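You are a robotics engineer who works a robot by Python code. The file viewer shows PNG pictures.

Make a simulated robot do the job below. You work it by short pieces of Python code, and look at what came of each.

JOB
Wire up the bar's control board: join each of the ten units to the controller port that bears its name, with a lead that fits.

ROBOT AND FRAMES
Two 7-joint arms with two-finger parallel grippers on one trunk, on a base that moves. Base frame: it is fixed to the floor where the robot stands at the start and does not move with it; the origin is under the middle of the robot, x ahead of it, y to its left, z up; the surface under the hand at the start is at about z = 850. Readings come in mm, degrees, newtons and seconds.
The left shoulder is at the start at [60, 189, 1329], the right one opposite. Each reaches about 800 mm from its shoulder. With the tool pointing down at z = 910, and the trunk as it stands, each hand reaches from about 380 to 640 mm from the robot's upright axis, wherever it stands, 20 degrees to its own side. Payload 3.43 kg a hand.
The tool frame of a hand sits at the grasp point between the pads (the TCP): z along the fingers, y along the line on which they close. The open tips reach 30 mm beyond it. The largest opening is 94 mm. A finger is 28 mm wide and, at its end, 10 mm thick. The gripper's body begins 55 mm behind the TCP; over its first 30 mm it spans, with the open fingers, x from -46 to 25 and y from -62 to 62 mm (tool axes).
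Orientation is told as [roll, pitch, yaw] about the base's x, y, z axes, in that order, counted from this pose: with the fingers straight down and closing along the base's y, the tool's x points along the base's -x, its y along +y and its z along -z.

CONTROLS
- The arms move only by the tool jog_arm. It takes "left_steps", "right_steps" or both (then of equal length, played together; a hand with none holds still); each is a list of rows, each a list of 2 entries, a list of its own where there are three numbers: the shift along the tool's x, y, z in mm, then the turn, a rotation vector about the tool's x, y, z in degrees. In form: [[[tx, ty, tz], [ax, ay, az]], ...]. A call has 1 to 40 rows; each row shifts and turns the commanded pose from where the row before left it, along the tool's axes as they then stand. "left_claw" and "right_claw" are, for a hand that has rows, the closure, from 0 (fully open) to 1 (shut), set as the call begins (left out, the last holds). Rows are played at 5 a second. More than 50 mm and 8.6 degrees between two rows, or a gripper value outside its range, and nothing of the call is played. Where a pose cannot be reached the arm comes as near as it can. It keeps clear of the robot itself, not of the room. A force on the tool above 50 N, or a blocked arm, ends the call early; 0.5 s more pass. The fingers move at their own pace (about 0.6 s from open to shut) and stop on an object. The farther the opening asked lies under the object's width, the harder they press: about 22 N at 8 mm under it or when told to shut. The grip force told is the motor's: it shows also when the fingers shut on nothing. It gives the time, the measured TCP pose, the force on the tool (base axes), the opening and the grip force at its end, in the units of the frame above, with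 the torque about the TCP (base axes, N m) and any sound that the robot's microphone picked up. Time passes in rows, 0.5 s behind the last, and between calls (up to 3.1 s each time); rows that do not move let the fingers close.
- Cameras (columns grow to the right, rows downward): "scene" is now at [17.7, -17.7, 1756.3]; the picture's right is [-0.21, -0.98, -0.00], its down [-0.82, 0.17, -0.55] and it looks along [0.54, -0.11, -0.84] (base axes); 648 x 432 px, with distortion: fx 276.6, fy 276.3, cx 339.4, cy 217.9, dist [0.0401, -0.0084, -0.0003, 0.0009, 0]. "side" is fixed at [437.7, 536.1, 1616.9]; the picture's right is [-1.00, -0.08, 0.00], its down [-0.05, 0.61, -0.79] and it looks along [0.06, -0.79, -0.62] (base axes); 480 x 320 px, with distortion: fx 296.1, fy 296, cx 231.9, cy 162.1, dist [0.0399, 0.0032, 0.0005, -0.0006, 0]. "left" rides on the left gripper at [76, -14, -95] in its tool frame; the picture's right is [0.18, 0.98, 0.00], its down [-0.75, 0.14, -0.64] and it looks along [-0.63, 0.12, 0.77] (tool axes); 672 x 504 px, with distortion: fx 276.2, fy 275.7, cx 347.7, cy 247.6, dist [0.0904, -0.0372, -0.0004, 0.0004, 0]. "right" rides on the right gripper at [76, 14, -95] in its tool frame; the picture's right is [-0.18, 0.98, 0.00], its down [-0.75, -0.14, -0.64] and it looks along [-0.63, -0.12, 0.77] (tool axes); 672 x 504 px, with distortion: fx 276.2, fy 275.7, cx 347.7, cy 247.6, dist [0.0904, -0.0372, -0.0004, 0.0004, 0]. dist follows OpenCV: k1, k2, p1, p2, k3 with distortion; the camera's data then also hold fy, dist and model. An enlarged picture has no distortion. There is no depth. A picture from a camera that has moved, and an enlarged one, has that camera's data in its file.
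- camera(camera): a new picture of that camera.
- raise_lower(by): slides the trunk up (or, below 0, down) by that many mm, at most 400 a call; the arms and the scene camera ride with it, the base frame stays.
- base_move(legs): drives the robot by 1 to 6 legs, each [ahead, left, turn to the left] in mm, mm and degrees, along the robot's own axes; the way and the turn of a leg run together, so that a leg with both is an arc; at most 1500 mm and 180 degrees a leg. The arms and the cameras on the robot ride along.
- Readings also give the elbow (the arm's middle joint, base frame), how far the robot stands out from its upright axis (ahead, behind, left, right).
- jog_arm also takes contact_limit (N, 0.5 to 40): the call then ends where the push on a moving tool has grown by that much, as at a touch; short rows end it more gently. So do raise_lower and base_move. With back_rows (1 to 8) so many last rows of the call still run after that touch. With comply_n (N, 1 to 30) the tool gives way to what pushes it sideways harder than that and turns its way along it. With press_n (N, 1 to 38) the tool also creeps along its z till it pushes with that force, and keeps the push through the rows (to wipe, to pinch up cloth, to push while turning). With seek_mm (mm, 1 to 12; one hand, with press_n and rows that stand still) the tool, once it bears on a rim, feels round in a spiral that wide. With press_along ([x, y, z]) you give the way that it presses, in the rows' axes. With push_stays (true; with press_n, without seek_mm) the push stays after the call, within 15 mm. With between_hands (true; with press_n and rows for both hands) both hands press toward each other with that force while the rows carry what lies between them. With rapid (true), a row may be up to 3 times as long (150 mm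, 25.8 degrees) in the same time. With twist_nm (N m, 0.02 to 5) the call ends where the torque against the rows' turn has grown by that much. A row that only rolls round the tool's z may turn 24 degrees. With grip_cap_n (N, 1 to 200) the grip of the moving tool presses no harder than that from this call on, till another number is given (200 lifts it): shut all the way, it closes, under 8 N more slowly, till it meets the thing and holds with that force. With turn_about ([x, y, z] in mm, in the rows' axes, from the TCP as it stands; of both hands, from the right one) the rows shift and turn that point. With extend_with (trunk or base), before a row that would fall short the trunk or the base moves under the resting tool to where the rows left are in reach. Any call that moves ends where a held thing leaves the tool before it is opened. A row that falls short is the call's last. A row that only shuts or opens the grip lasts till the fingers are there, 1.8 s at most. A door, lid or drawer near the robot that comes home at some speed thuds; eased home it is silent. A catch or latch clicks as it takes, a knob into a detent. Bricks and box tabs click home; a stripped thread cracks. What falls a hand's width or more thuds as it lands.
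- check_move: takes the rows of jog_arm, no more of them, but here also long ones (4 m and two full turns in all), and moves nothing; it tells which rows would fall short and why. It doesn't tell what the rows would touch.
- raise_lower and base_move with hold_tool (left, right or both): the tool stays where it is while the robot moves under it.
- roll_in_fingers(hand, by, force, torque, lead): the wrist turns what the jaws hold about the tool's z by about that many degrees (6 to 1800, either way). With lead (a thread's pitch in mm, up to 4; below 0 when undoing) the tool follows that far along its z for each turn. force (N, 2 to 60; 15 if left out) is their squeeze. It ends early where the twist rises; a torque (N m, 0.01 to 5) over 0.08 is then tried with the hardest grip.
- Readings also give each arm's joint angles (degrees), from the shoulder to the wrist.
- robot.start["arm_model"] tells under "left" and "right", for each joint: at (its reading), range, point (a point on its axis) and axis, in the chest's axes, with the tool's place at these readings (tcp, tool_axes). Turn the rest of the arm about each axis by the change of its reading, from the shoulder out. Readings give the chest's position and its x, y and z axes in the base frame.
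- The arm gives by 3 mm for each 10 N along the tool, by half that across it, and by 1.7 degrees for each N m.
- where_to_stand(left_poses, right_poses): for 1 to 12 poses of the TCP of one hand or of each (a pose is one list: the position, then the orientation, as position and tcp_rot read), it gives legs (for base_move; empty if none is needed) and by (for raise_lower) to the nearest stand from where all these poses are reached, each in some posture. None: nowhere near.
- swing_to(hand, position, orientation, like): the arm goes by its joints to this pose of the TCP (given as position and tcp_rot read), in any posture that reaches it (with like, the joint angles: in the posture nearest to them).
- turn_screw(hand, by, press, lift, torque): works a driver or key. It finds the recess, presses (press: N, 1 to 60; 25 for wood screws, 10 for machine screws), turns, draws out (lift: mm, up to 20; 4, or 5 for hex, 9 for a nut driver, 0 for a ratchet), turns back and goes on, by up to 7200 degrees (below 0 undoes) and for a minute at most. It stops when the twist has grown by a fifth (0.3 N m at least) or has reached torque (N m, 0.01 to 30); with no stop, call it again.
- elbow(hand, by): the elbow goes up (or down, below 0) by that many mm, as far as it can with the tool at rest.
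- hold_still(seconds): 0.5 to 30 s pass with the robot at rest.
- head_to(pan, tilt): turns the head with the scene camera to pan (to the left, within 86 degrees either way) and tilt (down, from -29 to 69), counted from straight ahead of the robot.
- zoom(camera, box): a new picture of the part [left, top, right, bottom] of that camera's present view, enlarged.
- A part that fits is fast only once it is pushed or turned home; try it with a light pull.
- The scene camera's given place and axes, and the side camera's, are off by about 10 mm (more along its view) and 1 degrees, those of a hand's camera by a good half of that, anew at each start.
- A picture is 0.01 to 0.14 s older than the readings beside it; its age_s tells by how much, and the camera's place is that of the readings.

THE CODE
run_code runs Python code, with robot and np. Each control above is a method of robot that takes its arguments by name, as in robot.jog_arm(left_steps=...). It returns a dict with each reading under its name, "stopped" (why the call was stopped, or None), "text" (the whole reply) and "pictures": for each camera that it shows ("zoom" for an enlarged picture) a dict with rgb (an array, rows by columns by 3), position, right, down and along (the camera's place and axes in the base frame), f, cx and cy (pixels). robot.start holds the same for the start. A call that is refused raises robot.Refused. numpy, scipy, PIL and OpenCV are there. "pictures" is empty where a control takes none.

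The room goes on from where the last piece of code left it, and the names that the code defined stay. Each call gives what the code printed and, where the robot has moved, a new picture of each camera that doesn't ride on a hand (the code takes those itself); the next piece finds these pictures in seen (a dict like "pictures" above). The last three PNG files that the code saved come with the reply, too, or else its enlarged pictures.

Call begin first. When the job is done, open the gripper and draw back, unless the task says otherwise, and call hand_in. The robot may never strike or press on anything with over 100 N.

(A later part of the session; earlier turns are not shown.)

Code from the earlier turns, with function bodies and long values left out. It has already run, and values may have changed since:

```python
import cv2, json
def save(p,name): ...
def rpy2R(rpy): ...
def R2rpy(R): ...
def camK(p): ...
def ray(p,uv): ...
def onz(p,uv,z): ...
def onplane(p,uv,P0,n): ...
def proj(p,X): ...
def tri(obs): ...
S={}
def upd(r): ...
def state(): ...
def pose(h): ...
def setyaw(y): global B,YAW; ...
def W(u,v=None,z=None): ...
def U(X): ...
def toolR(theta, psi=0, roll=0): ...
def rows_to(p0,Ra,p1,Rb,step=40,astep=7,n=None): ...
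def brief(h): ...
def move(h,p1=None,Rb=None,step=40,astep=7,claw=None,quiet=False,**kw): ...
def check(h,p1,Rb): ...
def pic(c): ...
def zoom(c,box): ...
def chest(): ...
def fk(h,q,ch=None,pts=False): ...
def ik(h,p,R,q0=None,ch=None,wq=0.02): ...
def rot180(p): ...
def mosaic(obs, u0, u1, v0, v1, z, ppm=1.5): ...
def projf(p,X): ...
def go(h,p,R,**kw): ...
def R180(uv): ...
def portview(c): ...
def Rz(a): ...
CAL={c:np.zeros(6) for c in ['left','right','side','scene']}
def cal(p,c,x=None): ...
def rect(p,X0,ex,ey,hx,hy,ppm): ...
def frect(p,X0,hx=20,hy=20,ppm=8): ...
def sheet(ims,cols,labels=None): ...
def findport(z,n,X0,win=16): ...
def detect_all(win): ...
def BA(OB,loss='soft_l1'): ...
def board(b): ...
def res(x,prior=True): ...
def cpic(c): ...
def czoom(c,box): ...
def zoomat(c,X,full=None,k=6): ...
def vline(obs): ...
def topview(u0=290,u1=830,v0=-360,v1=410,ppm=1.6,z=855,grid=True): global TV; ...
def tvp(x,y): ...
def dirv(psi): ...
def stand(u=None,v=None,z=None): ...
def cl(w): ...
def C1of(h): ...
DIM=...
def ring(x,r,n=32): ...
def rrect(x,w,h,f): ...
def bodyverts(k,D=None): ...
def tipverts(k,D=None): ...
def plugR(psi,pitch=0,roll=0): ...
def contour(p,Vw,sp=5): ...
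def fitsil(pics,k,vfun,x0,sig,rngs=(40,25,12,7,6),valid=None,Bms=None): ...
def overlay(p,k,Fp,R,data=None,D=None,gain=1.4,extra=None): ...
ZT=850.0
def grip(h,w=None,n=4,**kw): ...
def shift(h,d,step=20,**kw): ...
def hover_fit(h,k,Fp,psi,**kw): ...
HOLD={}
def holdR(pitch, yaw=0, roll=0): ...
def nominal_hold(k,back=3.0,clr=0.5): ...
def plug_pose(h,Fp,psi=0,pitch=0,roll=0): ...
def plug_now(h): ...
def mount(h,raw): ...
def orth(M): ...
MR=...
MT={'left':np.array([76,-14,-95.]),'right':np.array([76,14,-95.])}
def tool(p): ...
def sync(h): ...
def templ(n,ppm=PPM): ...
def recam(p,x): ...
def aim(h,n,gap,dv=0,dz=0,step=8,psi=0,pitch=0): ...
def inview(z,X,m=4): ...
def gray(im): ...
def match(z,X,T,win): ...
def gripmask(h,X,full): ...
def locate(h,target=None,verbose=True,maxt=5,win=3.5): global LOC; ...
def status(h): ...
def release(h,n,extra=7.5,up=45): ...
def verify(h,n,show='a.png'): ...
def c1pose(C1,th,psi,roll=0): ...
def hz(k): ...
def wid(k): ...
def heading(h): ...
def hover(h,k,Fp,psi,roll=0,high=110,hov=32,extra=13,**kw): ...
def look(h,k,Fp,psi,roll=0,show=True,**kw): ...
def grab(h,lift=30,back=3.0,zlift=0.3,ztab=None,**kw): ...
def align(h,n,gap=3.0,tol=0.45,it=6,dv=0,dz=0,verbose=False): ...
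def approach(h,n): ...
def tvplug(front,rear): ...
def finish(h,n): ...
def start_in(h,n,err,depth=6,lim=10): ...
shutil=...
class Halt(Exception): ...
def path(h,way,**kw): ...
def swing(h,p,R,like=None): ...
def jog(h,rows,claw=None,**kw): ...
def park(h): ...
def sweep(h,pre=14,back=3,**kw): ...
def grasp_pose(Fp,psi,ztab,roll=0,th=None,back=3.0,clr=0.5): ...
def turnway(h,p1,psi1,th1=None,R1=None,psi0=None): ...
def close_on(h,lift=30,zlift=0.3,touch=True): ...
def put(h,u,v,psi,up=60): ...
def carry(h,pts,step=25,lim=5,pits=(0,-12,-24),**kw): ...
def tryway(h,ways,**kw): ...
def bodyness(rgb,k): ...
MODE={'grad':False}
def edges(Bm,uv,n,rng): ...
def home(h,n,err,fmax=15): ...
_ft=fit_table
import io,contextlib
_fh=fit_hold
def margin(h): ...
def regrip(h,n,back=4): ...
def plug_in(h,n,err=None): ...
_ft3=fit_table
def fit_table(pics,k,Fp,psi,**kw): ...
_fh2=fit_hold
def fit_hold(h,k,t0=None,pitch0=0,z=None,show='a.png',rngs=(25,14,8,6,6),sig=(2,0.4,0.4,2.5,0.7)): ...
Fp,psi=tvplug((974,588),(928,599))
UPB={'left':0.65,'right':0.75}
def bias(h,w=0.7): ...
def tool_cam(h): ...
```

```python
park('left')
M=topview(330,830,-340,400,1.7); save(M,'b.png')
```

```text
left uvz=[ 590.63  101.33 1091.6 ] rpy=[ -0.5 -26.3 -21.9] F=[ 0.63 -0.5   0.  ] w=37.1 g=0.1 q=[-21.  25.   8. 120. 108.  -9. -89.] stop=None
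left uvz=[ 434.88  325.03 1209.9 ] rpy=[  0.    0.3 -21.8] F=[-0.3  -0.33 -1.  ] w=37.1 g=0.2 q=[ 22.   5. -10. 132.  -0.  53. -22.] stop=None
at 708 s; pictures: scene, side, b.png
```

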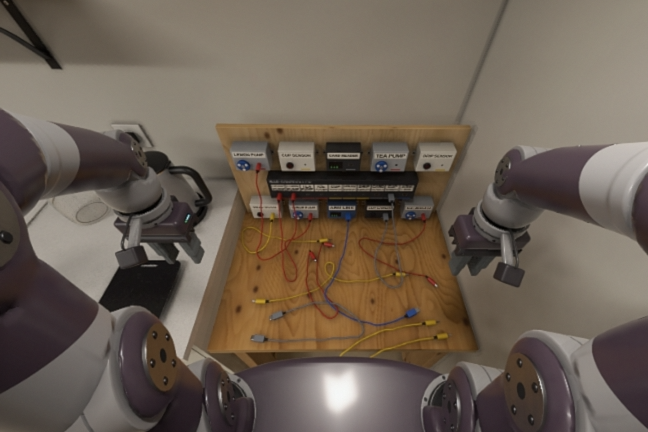

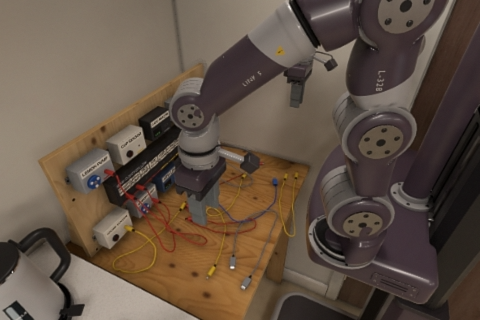

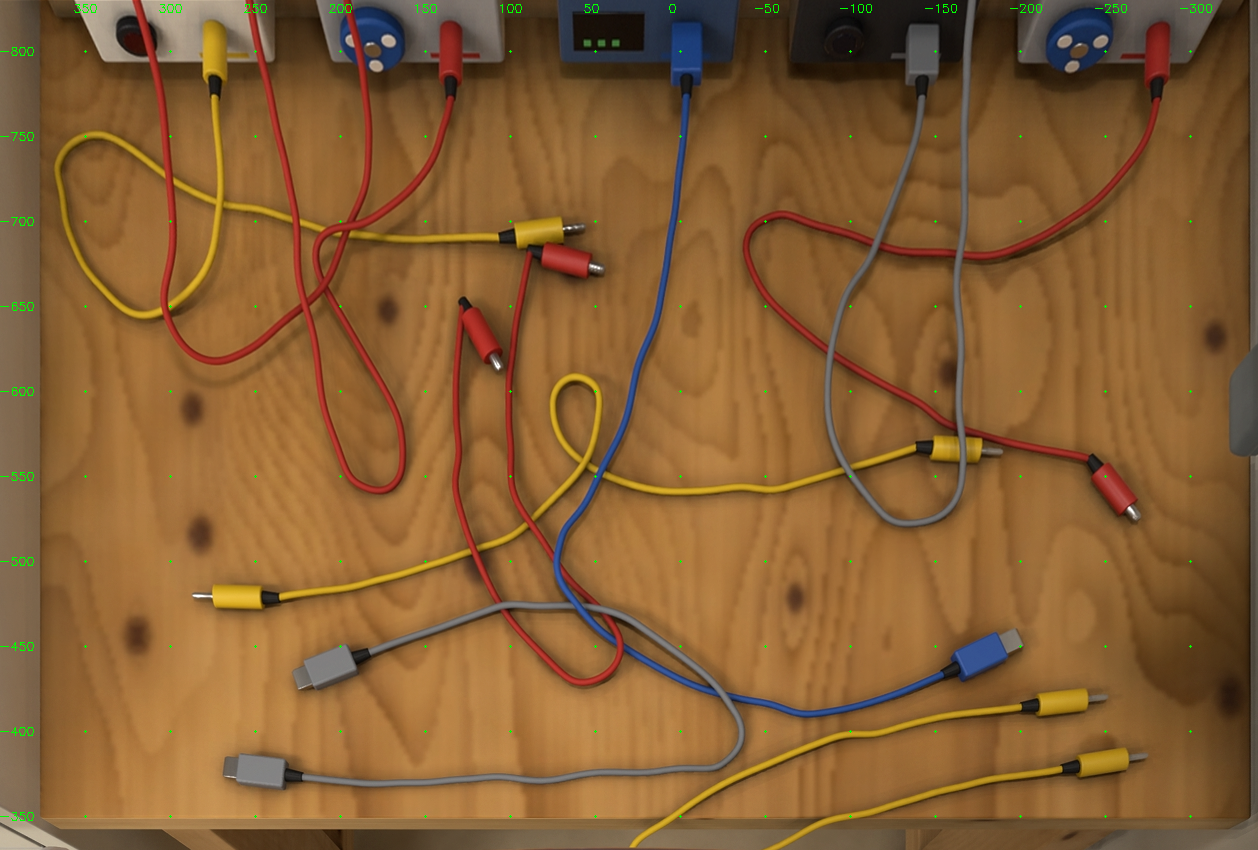

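```python
def cable_hover(h,u,v,psi,th=12,w=16,hov=35):
    p,R=c1pose(W(u,v,ZT+hov),th,psi)
    path(h,turnway(h,p+[0,0,90],psi,th)+[(p,R)],claw=cl(w))
    full=sync(h); z=zoomat(h,W(u,v,853),full,k=3)
    im=np.clip(z['rgb']*1.4,0,255).astype(np.uint8).copy()
    for s in(-1,1):
        a=dirv(psi);b=dirv(psi+90)*s; q=projf(z,np.array([W(u,v,851)+a*x+b*y for x,y in((-2,w/2),(26,w/2),(26,w/2+8),(-2,w/2+8))]))
        cv2.polylines(im,[q.astype(np.int32)],True,(0,255,0),1)
    save(sheet([rot180(full),im[::-1,::-1]],2),'a.png')
def cable_close(h,u,v,psi,th=12):
    sync(h); move(h,*c1pose(W(u,v,ZT+6),th,psi),step=8,quiet=True,contact_limit=6)
    if not S['stopped']: shift(h,[0,0,-10],step=1,contact_limit=3)
    print(C1of(h)); shift(h,[0,0,0.3]); grip(h,n=5); print('cable grip',S[h+'_width'],S[h+'_grasp_force'])
cable_hover('left',575,132,0,w=14)
```

```text
left uvz=[584.95 131.48 920.7 ] rpy=[  0.2 -12.1 -21.8] F=[ 0.28  0.65 -0.9 ] w=14.0 g=0.2 q=[-14.  40.  34.  90. -40.   5.  54.] stop=None
at 712 s; pictures: scene, side, a.png
```

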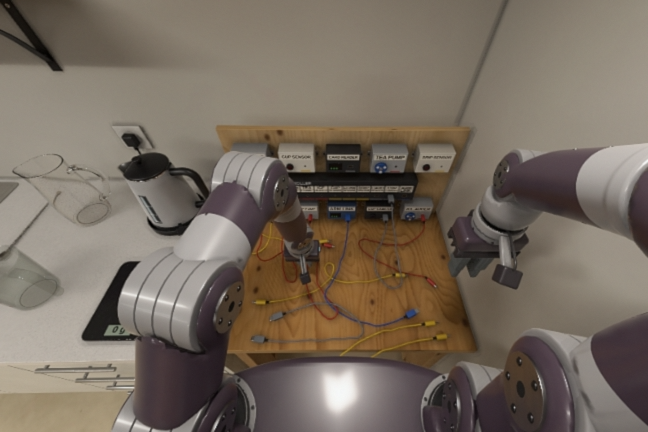

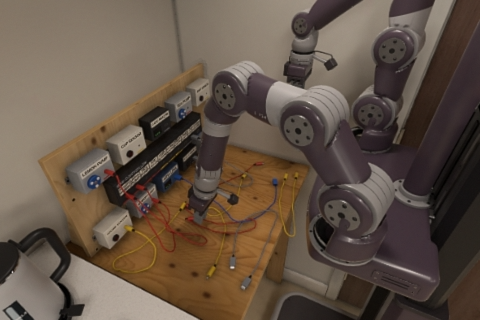

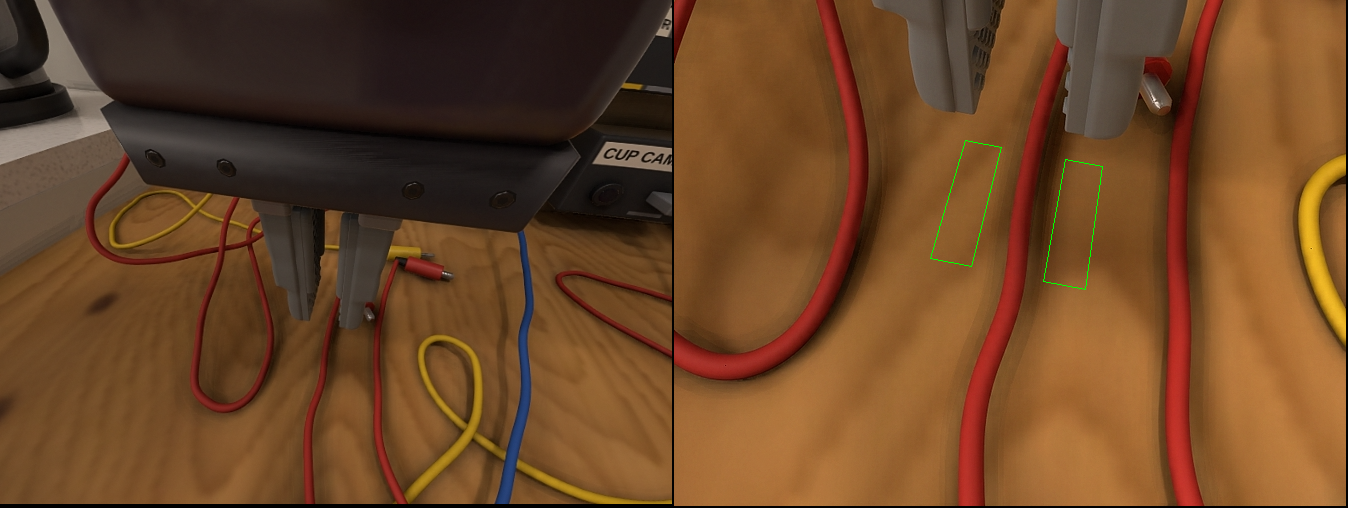

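```python
cable_close('left',578,131,0)
path('left',[c1pose(W(555,135,905),22,5),c1pose(W(525,150,935),28,25),c1pose(W(505,185,930),25,60),c1pose(W(505,200,915),20,72)],step=12,astep=5,contact_limit=4)
save(zoomat('side',W(530,240,880),k=3),'a.png')
```

```text
>> stopped in row 8 (left hand): touch
[574.52 129.19 850.03]
cable grip 3.2 22.2
left uvz=[507.45 205.3  950.3 ] rpy=[  0.1 -19.7  49.8] F=[ 1.82 -0.24 -0.8 ] w=2.9 g=22.5 q=[-15.   8.  75.  76. -46.  28. 129.] stop=None
at 725 s; pictures: scene, side, a.png
```

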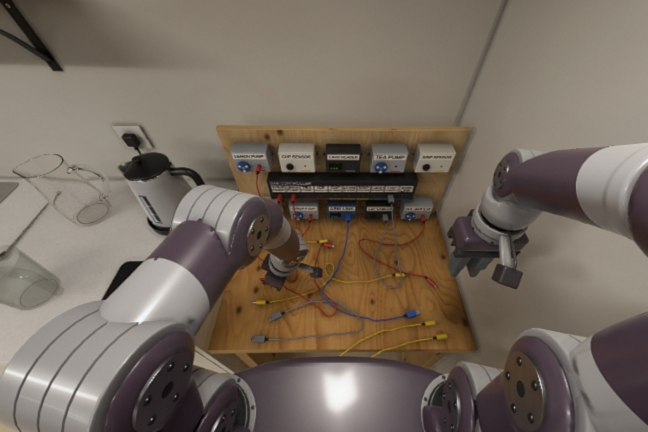

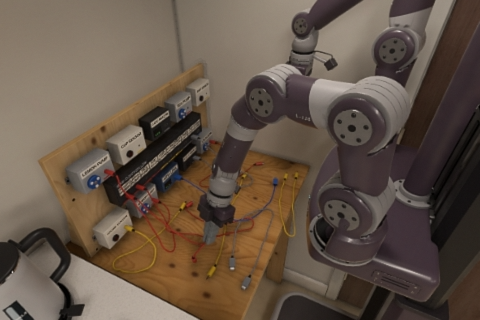

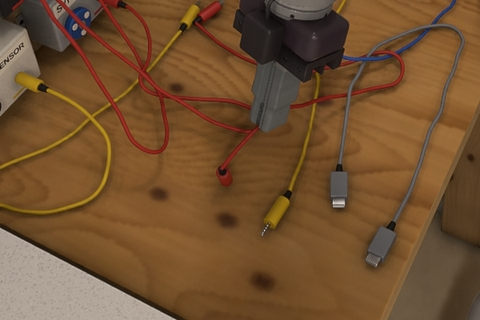

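```python
path('left',[c1pose(W(510,228,905),20,72),c1pose(W(510,228,890),18,72),c1pose(W(503,207,872),15,72),c1pose(W(500,195,857),12,72)],step=8,astep=4,contact_limit=4)
grip('left',16,n=3); shift('left',[0,0,70],step=15)
park('left')
M=topview(330,830,-340,400,1.7); save(M,'b.png')
```

```text
left uvz=[501.58 199.51 888.7 ] rpy=[ -0.1 -12.2  50.5] F=[ 0.33  0.78 -0.3 ] w=2.9 g=22.3 q=[-12.  20.  75.  71. -43.  18. 125.] stop=None
left uvz=[ 503.77  203.73 1088.9 ] rpy=[ -0.1 -12.2  50.5] F=[ 0.15  0.17 -0.1 ] w=16.1 g=0.1 q=[-11.  -4.  49.  98. -20.  37. 100.] stop=None
left uvz=[ 432.87  324.66 1210.9 ] rpy=[  0.1   0.  -21.6] F=[1.11 0.44 1.1 ] w=16.1 g=0.0 q=[ 22. -13.  25. 115.   0.  53. -22.] stop=None
at 736 s; pictures: scene, side, b.png
```

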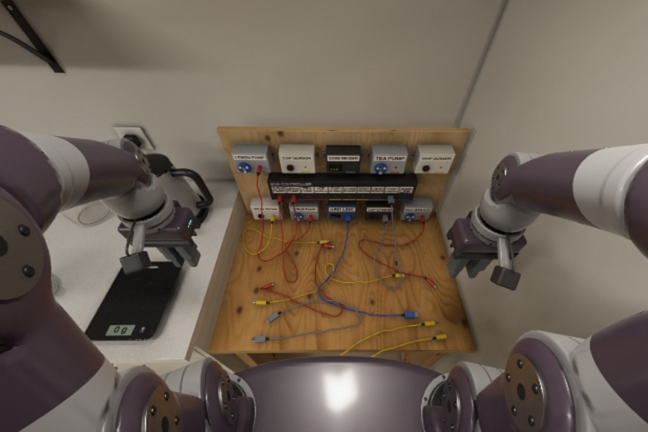

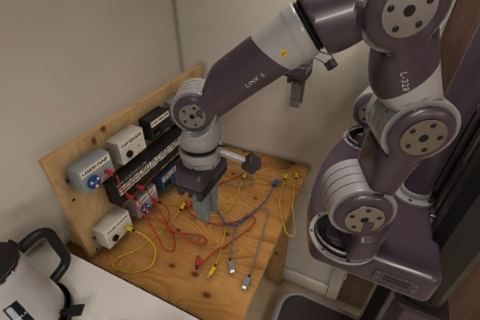

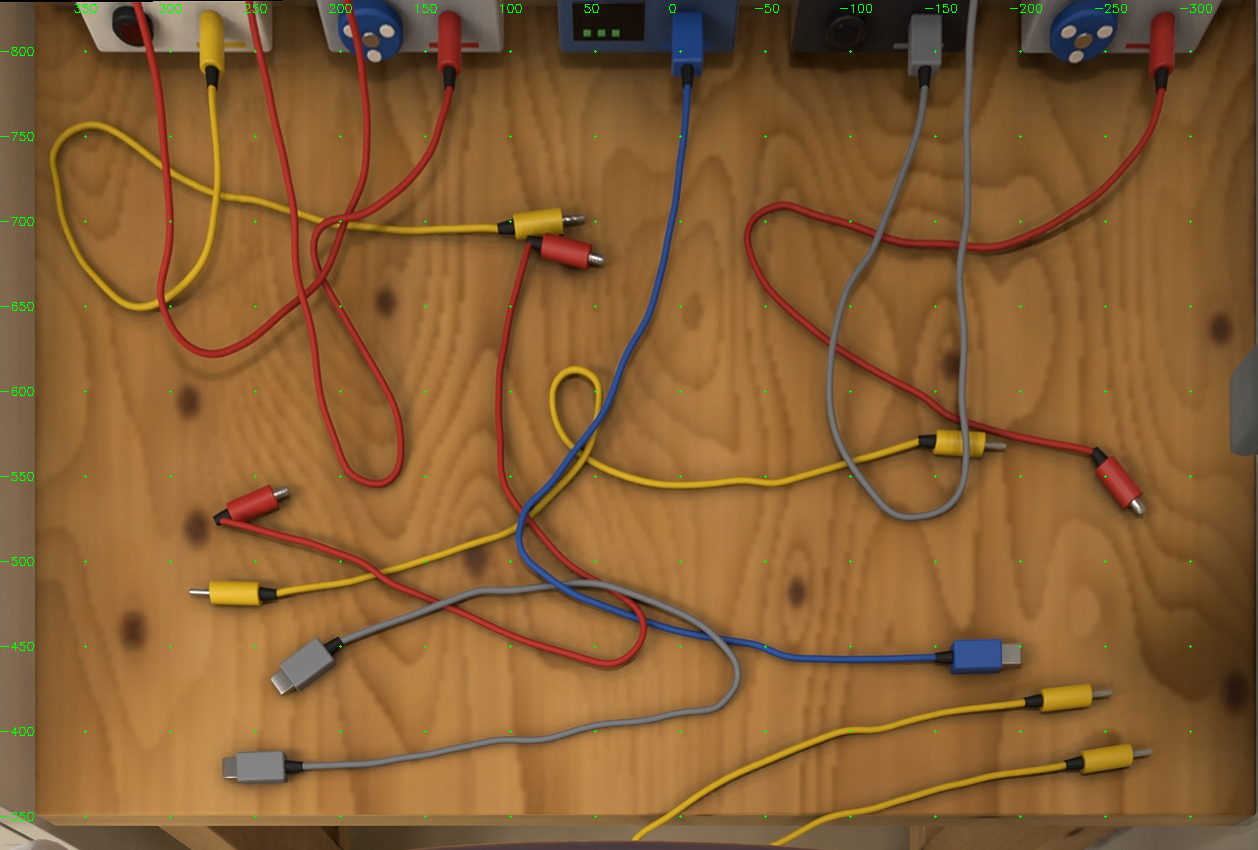

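```python
cable_hover('left',622,103,-10,w=18)
cable_close('left',622,103,-10)
path('left',[c1pose(W(590,112,856),12,-12),c1pose(W(560,122,855),12,-15)],step=6,contact_limit=4)
grip('left',18,n=3); shift('left',[0,0,45],step=15); save(rot180(cpic('left')),'a.png')
park('left')
M=topview(430,830,-200,400,2); save(M,'b.png')
```

```text
left uvz=[628.94  99.51 917.9 ] rpy=[ -0.1 -11.7 -32.2] F=[-0.54  0.    0.2 ] w=18.1 g=0.1 q=[-16.  47.  29.  80.  -5.  12.  11.] stop=None
  >> stopped in row 6 (left hand): touch
[620.24 103.54 850.56]
cable grip 3.1 21.4
left uvz=[566.37 119.75 887.  ] rpy=[ -0.1 -12.2 -36.5] F=[-0.19  0.46  1.3 ] w=3.1 g=21.5 q=[-15.  39.  46.  83. -16.   0.  17.] stop=None
left uvz=[ 565.28  121.68 1092.2 ] rpy=[  0.  -12.2 -36.8] F=[-0.33  0.84 -0.2 ] w=17.9 g=0.1 q=[-15.  27.   2. 119.   0.  20.  -0.] stop=None
left uvz=[ 433.88  324.3  1211.3 ] rpy=[  0.2   0.1 -21.9] F=[ 0.78  0.2  -1.  ] w=17.9 g=0.0 q=[ 22.   2.  -4. 130.  -0.  52. -22.] stop=None
at 753 s; pictures: scene, side, a.png, b.png
```

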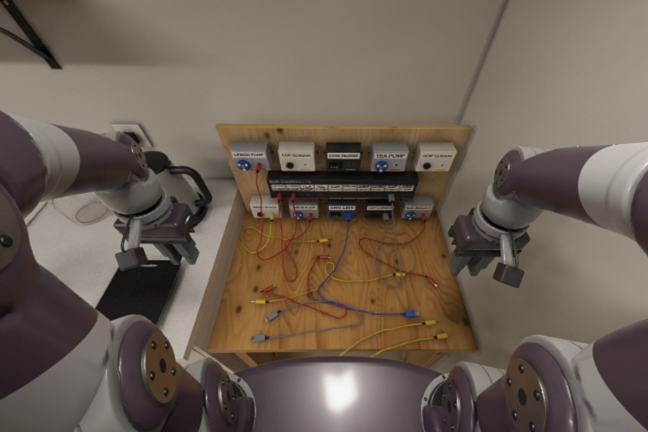

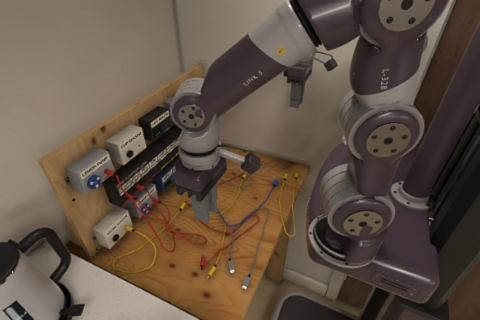

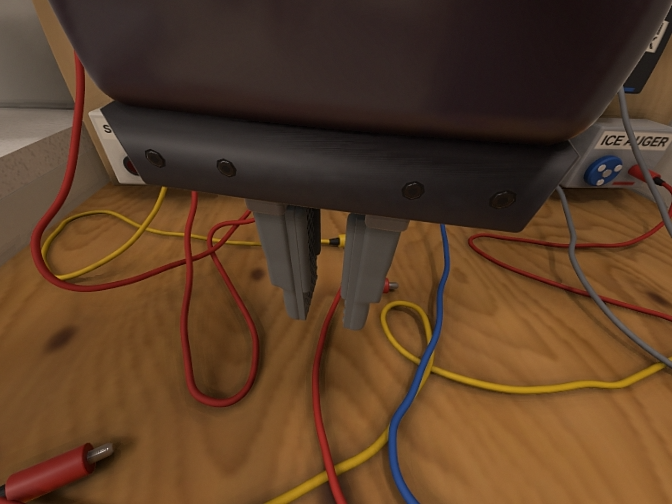

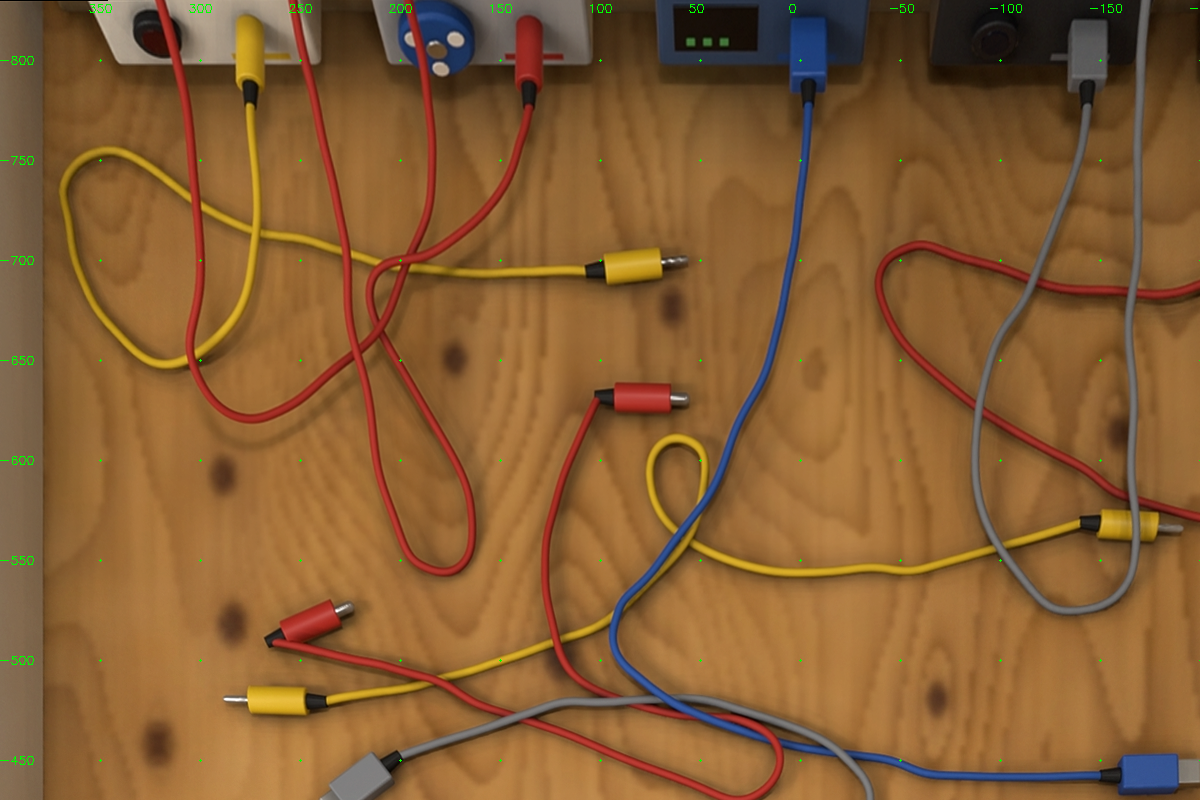

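```python
Fp,psi=tvplug((660,263),(604,268)); print(U(Fp),psi)
TH=1.0
pg,Rg=grasp_pose(Fp,psi,ZT,back=1)
path('left',turnway('left',W(590,60,1010),psi)+[(pg+[0,0,70],Rg),(pg+[0,0,32],Rg)],claw=cl(26))
look('left','yel',Fp,psi); save(zoomat('side',W(700,120,920),k=3),'b.png')
```

```text
[698.5  70.  855. ] -84.89783474764178
left uvz=[697.84  84.16 912.3 ] rpy=[   0.    -1.1 -106.3] F=[-0.5  -0.09  0.2 ] w=26.1 g=0.0 q=[-14.  76.  -1.  61.   2.  44. -71.] stop=None
fit [697.47  68.81  -0.14 -83.19  -0.19] {'n': 104, 'tot': 105, 'inl': 85, 'med': 0.21268163425138542}
at 758 s; pictures: scene, side, a.png, b.png
```

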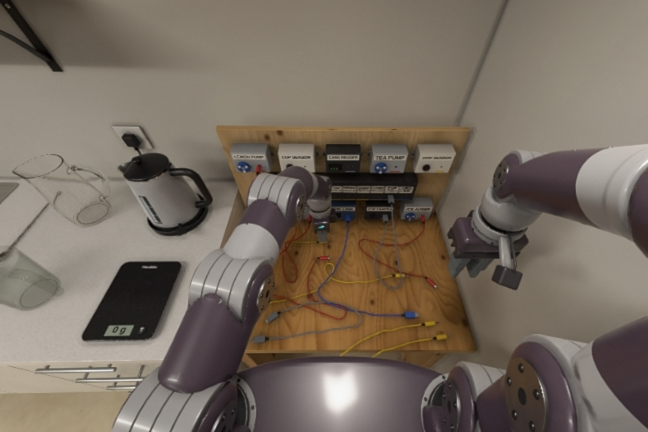

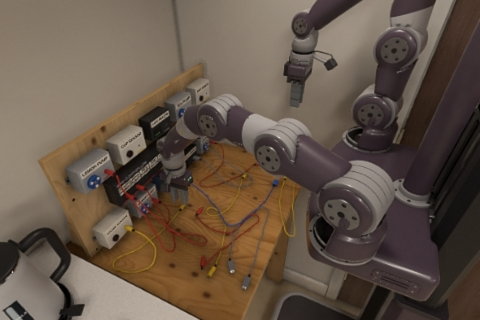

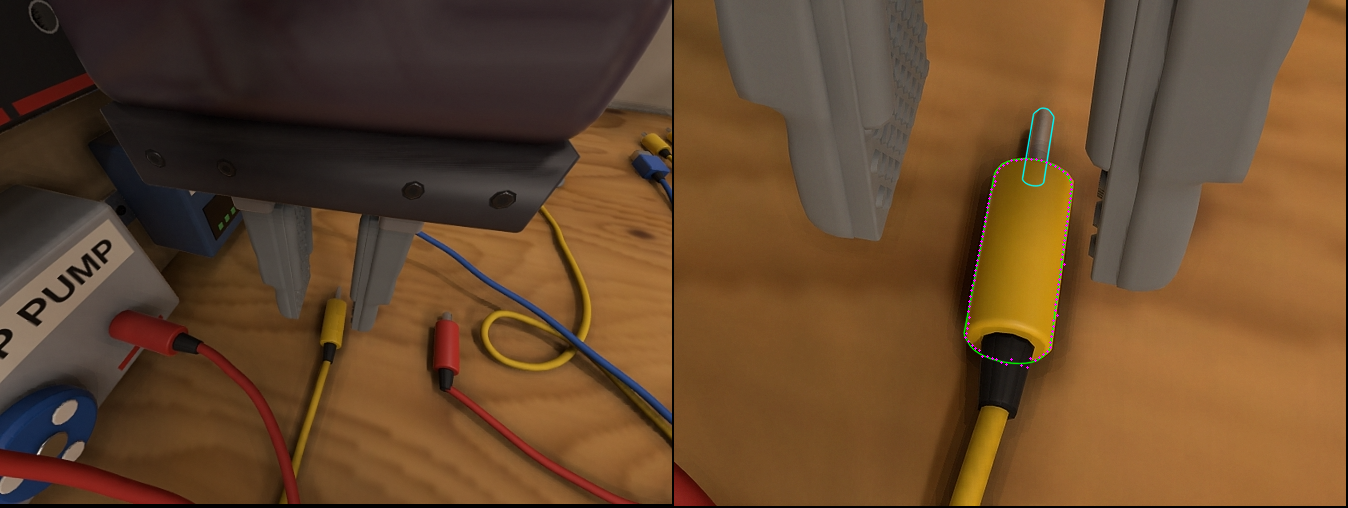

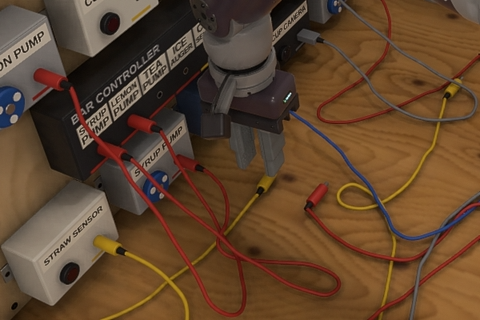

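```python
if grab('left',back=1,lift=10):
    carry('left',[(690,52,868,-60),(690,38,868,-30)],pits=(0,),step=8)
    Fq=put('left',690,38,-28,up=30)
    TH=27.0
    F,ps=look('left','yel',Fq,-35); shutil.copy('a.png','b.png')
```

```text
fit [699.05  69.13  -0.04 -83.1   -0.51] {'n': 110, 'tot': 111, 'inl': 98, 'med': 0.21675276659909515}
  >> stopped in row 8 (left hand): touch
touch True [693.79  97.37 850.14]
hold vs nominal (axial,lat,up) [-3.56 -0.52  1.03] pitch,yaw,roll [-1.19 -0.27  0.  ] {'n': 175, 'tot': 179, 'inl': 140, 'med': 0.36963670776775803}
grip 11.7 22.0 [-0.11  0.28 -0.6 ]
hold vs nominal (axial,lat,up) [-3.76 -0.61  0.72] pitch,yaw,roll [-1.24  0.22  0.  ] {'n': 111, 'tot': 179, 'inl': 95, 'med': 0.48999214466262064}
left uvz=[676.61  44.57 892.1 ] rpy=[ -0.1  -2.4 -52. ] F=[ 0.72  0.61 -0.1 ] w=11.7 g=22.5 q=[-20.  75.   2.  63.   1.  37. -11.] stop=None
left uvz=[678.63  47.32 891.1 ] rpy=[ -0.1  -2.4 -49.9] F=[-1.21  0.59  0.4 ] w=11.7 g=22.2 q=[-19.  75.   2.  63.   1.  37.  -9.] stop=None
  >> stopped in row 5 (left hand): touch
put at [688.8   36.48 856.98]
fit [684.91  30.45  -0.06 -40.83  -0.01] {'n': 89, 'tot': 109, 'inl': 43, 'med': 1.5448030988589478}
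at 773 s; pictures: scene, side, a.png, b.png
```

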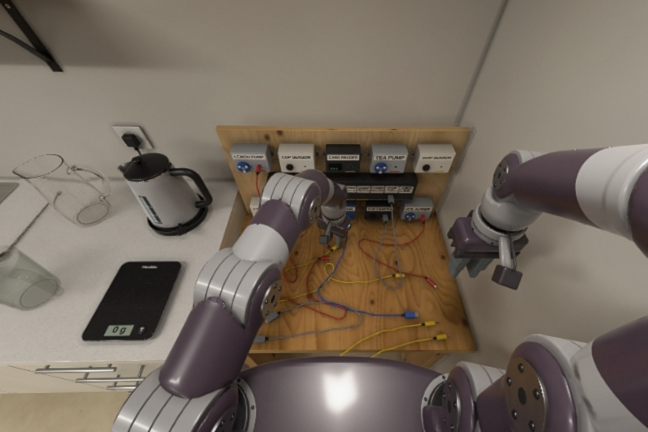

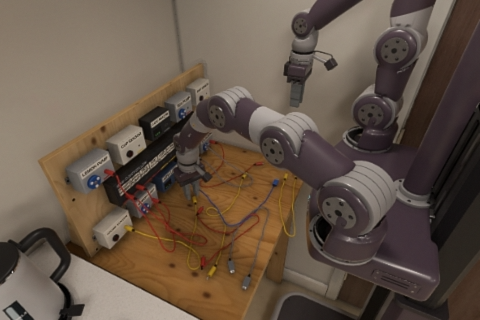

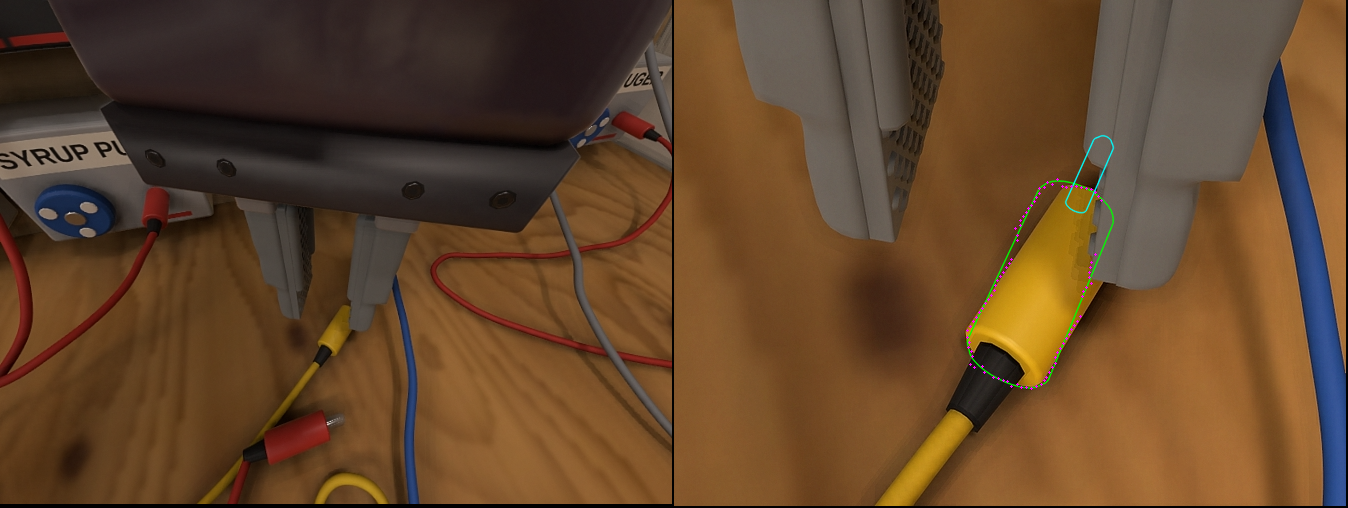

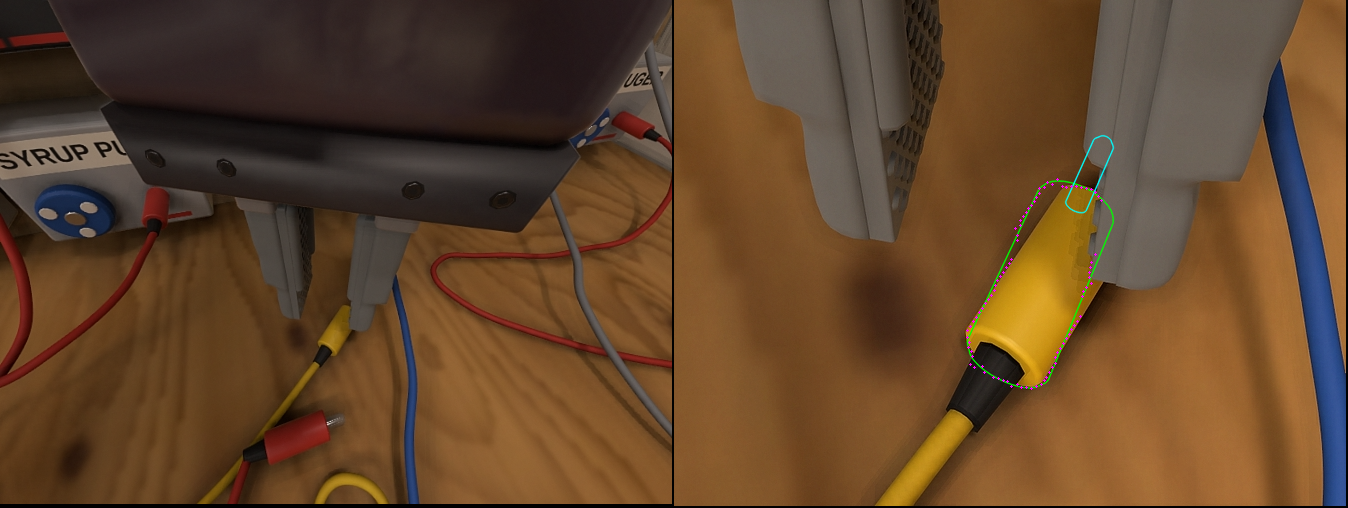

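```python
hover('left','yel',W(683,27,856.4),-50,high=45)
```

```text
left uvz=[661.22  49.41 915.4 ] rpy=[ -0.2 -27.1 -71.4] F=[-0.3  -0.33  0.5 ] w=26.0 g=0.0 q=[ -14.   45.   43.   63.   70.   17. -103.] stop=None
fit [682.24  28.71  -0.22 -49.53   0.78] {'n': 99, 'tot': 101, 'inl': 88, 'med': 0.5894291864707337}
at 775 s; pictures: scene, side, a.png
```

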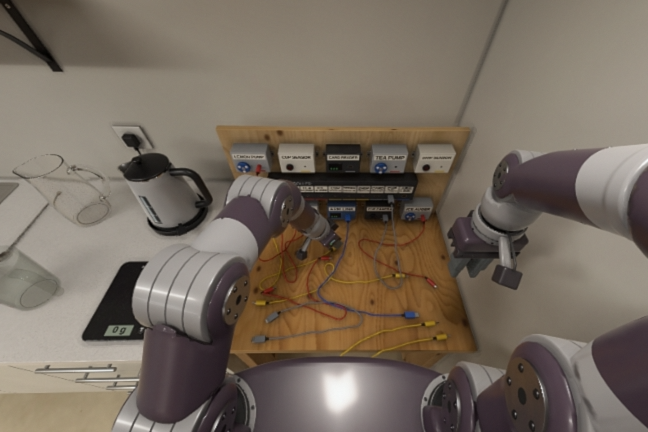

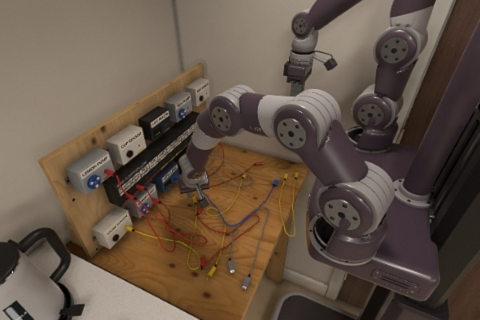

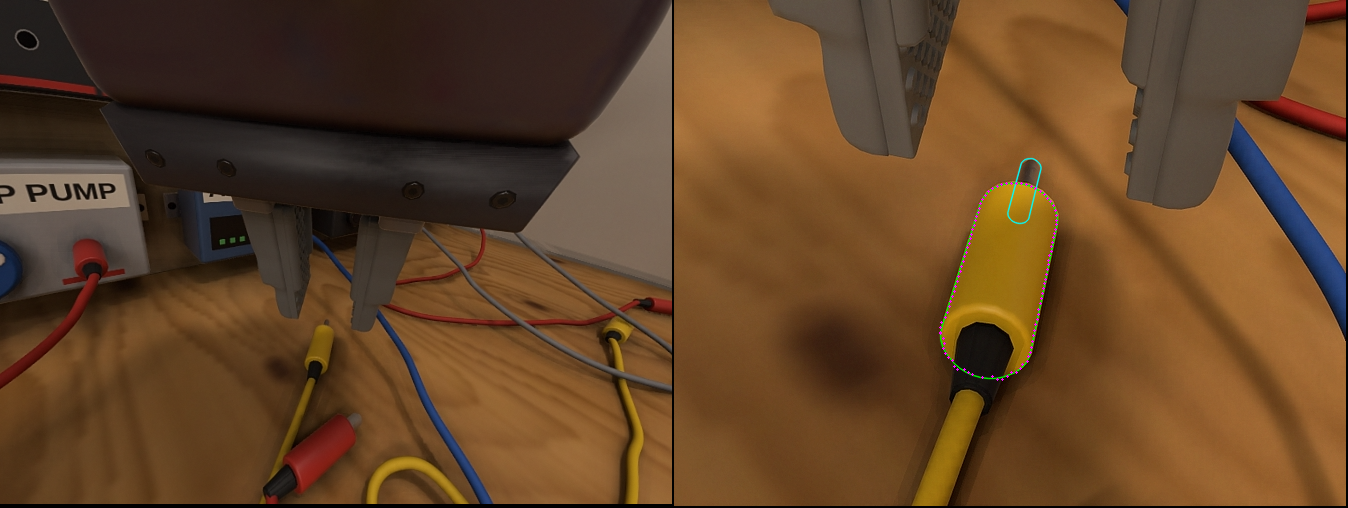

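```python
if grab('left',back=3.5):
    bias('left')
    carry('left',[(680,20,930,-35),(690,5,985,-12),(720,-3,998,0)])
    status('left'); save(rot180(cpic('left')),'b.png')
```

```text
fit [683.41  27.08  -0.17 -49.37   0.67] {'n': 98, 'tot': 100, 'inl': 83, 'med': 0.4449556525672113}
  >> stopped in row 8 (left hand): touch
touch True [665.39  47.46 849.99]
hold vs nominal (axial,lat,up) [0.2  1.55 0.5 ] pitch,yaw,roll [ 1.04 -0.25  0.  ] {'n': 145, 'tot': 148, 'inl': 122, 'med': 0.37740533077791416}
grip 11.9 22.5 [-0.46 -0.19  0.5 ]
hold vs nominal (axial,lat,up) [-0.12 -0.65  0.14] pitch,yaw,roll [ 0.38 -0.78  0.  ] {'n': 80, 'tot': 148, 'inl': 70, 'med': 0.44321582854564573}
hold now [-0.73 -0.7   0.5 ] margin 2.234307724145131
left uvz=[ 691.36   -5.32 1025.3 ] rpy=[  0.  -26.6 -21.3] F=[-0.63  1.04 -1.  ] w=11.9 g=21.9 q=[ -29.   61.  -14.   95.  139.  -19. -114.] stop=None
   F [-0.63  1.04 -1.  ] T [ 0.06  0.02 -0.03] w 11.9 stop False
at 790 s; pictures: scene, side, a.png, b.png
```

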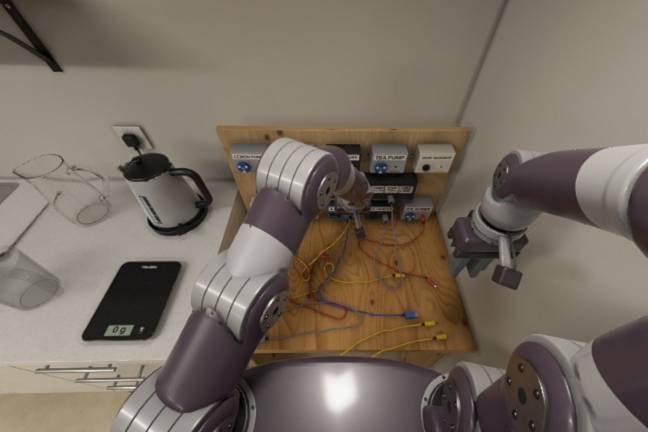

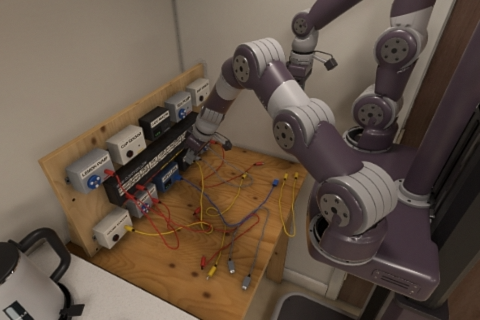

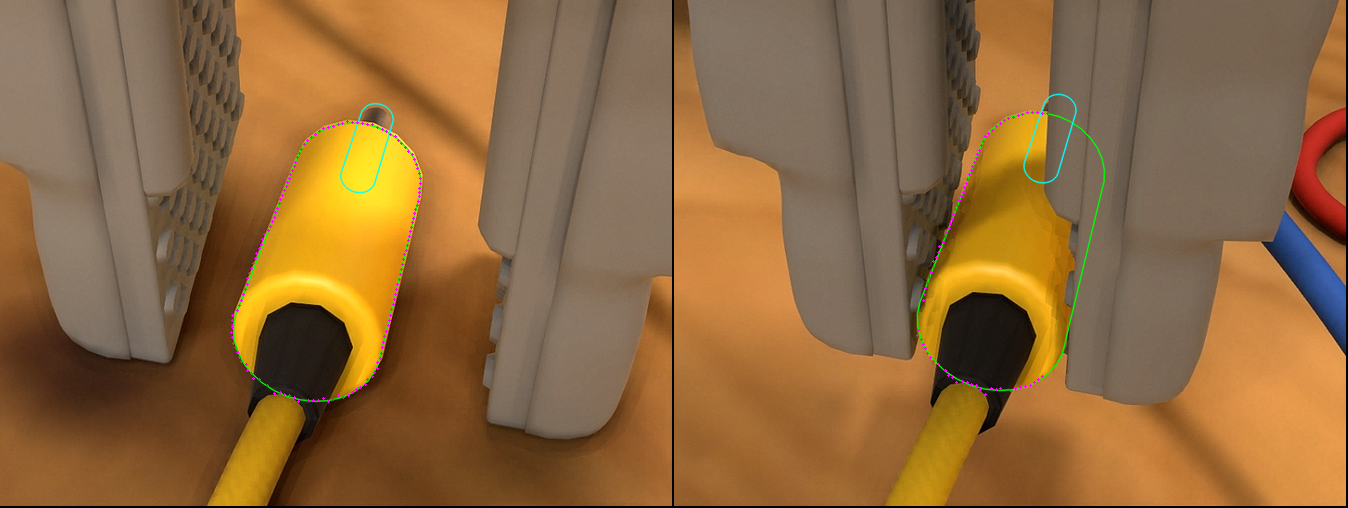

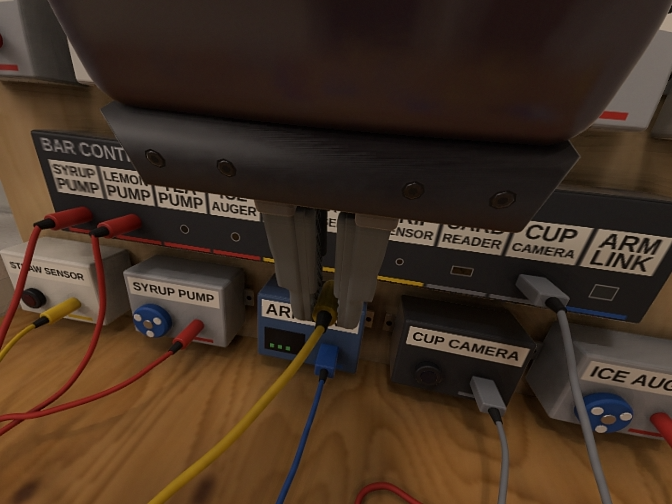

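```python
def straighten(h,f=0.3):
    H=HOLD[h]; x=H['x']; H['R']=holdR(x[3],x[4]*f,x[5]*f)
straighten('left')
if plug_in('left','cSTRAW'):
    park('left'); M=topview(330,830,-340,400,1.7); save(M,'b.png')
```

```text
left uvz=[ 721.65   -1.62 1022.7 ] rpy=[  0.  -26.6 -21.3] F=[-0.19  0.46 -0.5 ] w=11.9 g=22.3 q=[ -27.   66.  -15.   86.  148.  -22. -125.] stop=None
loc 238/240/308 rms 0.06 corr [ 0.08 -0.07  0.06] [-0.01  0.87 -0.06] sd [0.02 0.01 0.01] | tip-port [-17.84   1.37  -0.13] ypr [ 0.15 -0.08  0.04]
aligned 1 n 199 sd [0.02 0.02 0.01] [-3.68  0.01 -0.12] [ 0.15 -0.08  0.04]
start [ 4.46  0.3  -0.26] F [-2.14 -1.39  1.1 ] stopped False n 180
  push [ 8.28  0.29 -0.24] F [-3.98 -2.99  1.3 ] snap False
  push [ 9.44  0.24 -0.27] F [-8.04 -1.16  0.3 ] snap False
  push [10.57  0.14 -0.29] F [-11.46  -0.16   1.1 ] snap False
  >> heard: snap
  push [14.26  0.11 -0.34] F [-9.82 -1.02  1.7 ] snap True
  push [14.7   0.13 -0.37] F [-11.33  -3.45   2.1 ] snap True
  push [14.68  0.12 -0.4 ] F [-11.98  -2.63   1.  ] snap True
   F [-10.21  -1.39   1.  ] T [ 0.02  0.19 -0.04] w 11.9 stop False
   F [-0.28  0.43 -0.2 ] T [ 0.02 -0.   -0.01] w 19.8 stop False
seat cSTRAW [ 0.57  0.21  0.55 -0.38  1.32] {'n': 119, 'tot': 121, 'inl': 77, 'med': 1.1654567215642773}
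left uvz=[ 590.11   98.86 1091.9 ] rpy=[ -0.4 -26.6 -21.2] F=[ 0.28 -0.43  0.  ] w=32.8 g=0.1 q=[-21.  29.  -0. 124.  98.  -9. -79.] stop=None
left uvz=[ 433.54  325.68 1211.3 ] rpy=[  0.1  -0.1 -22. ] F=[1.15 0.35 0.  ] w=32.8 g=0.1 q=[ 22.   8. -16. 136.  -0.  51. -22.] stop=None
at 812 s; pictures: scene, side, a.png, b.png
```

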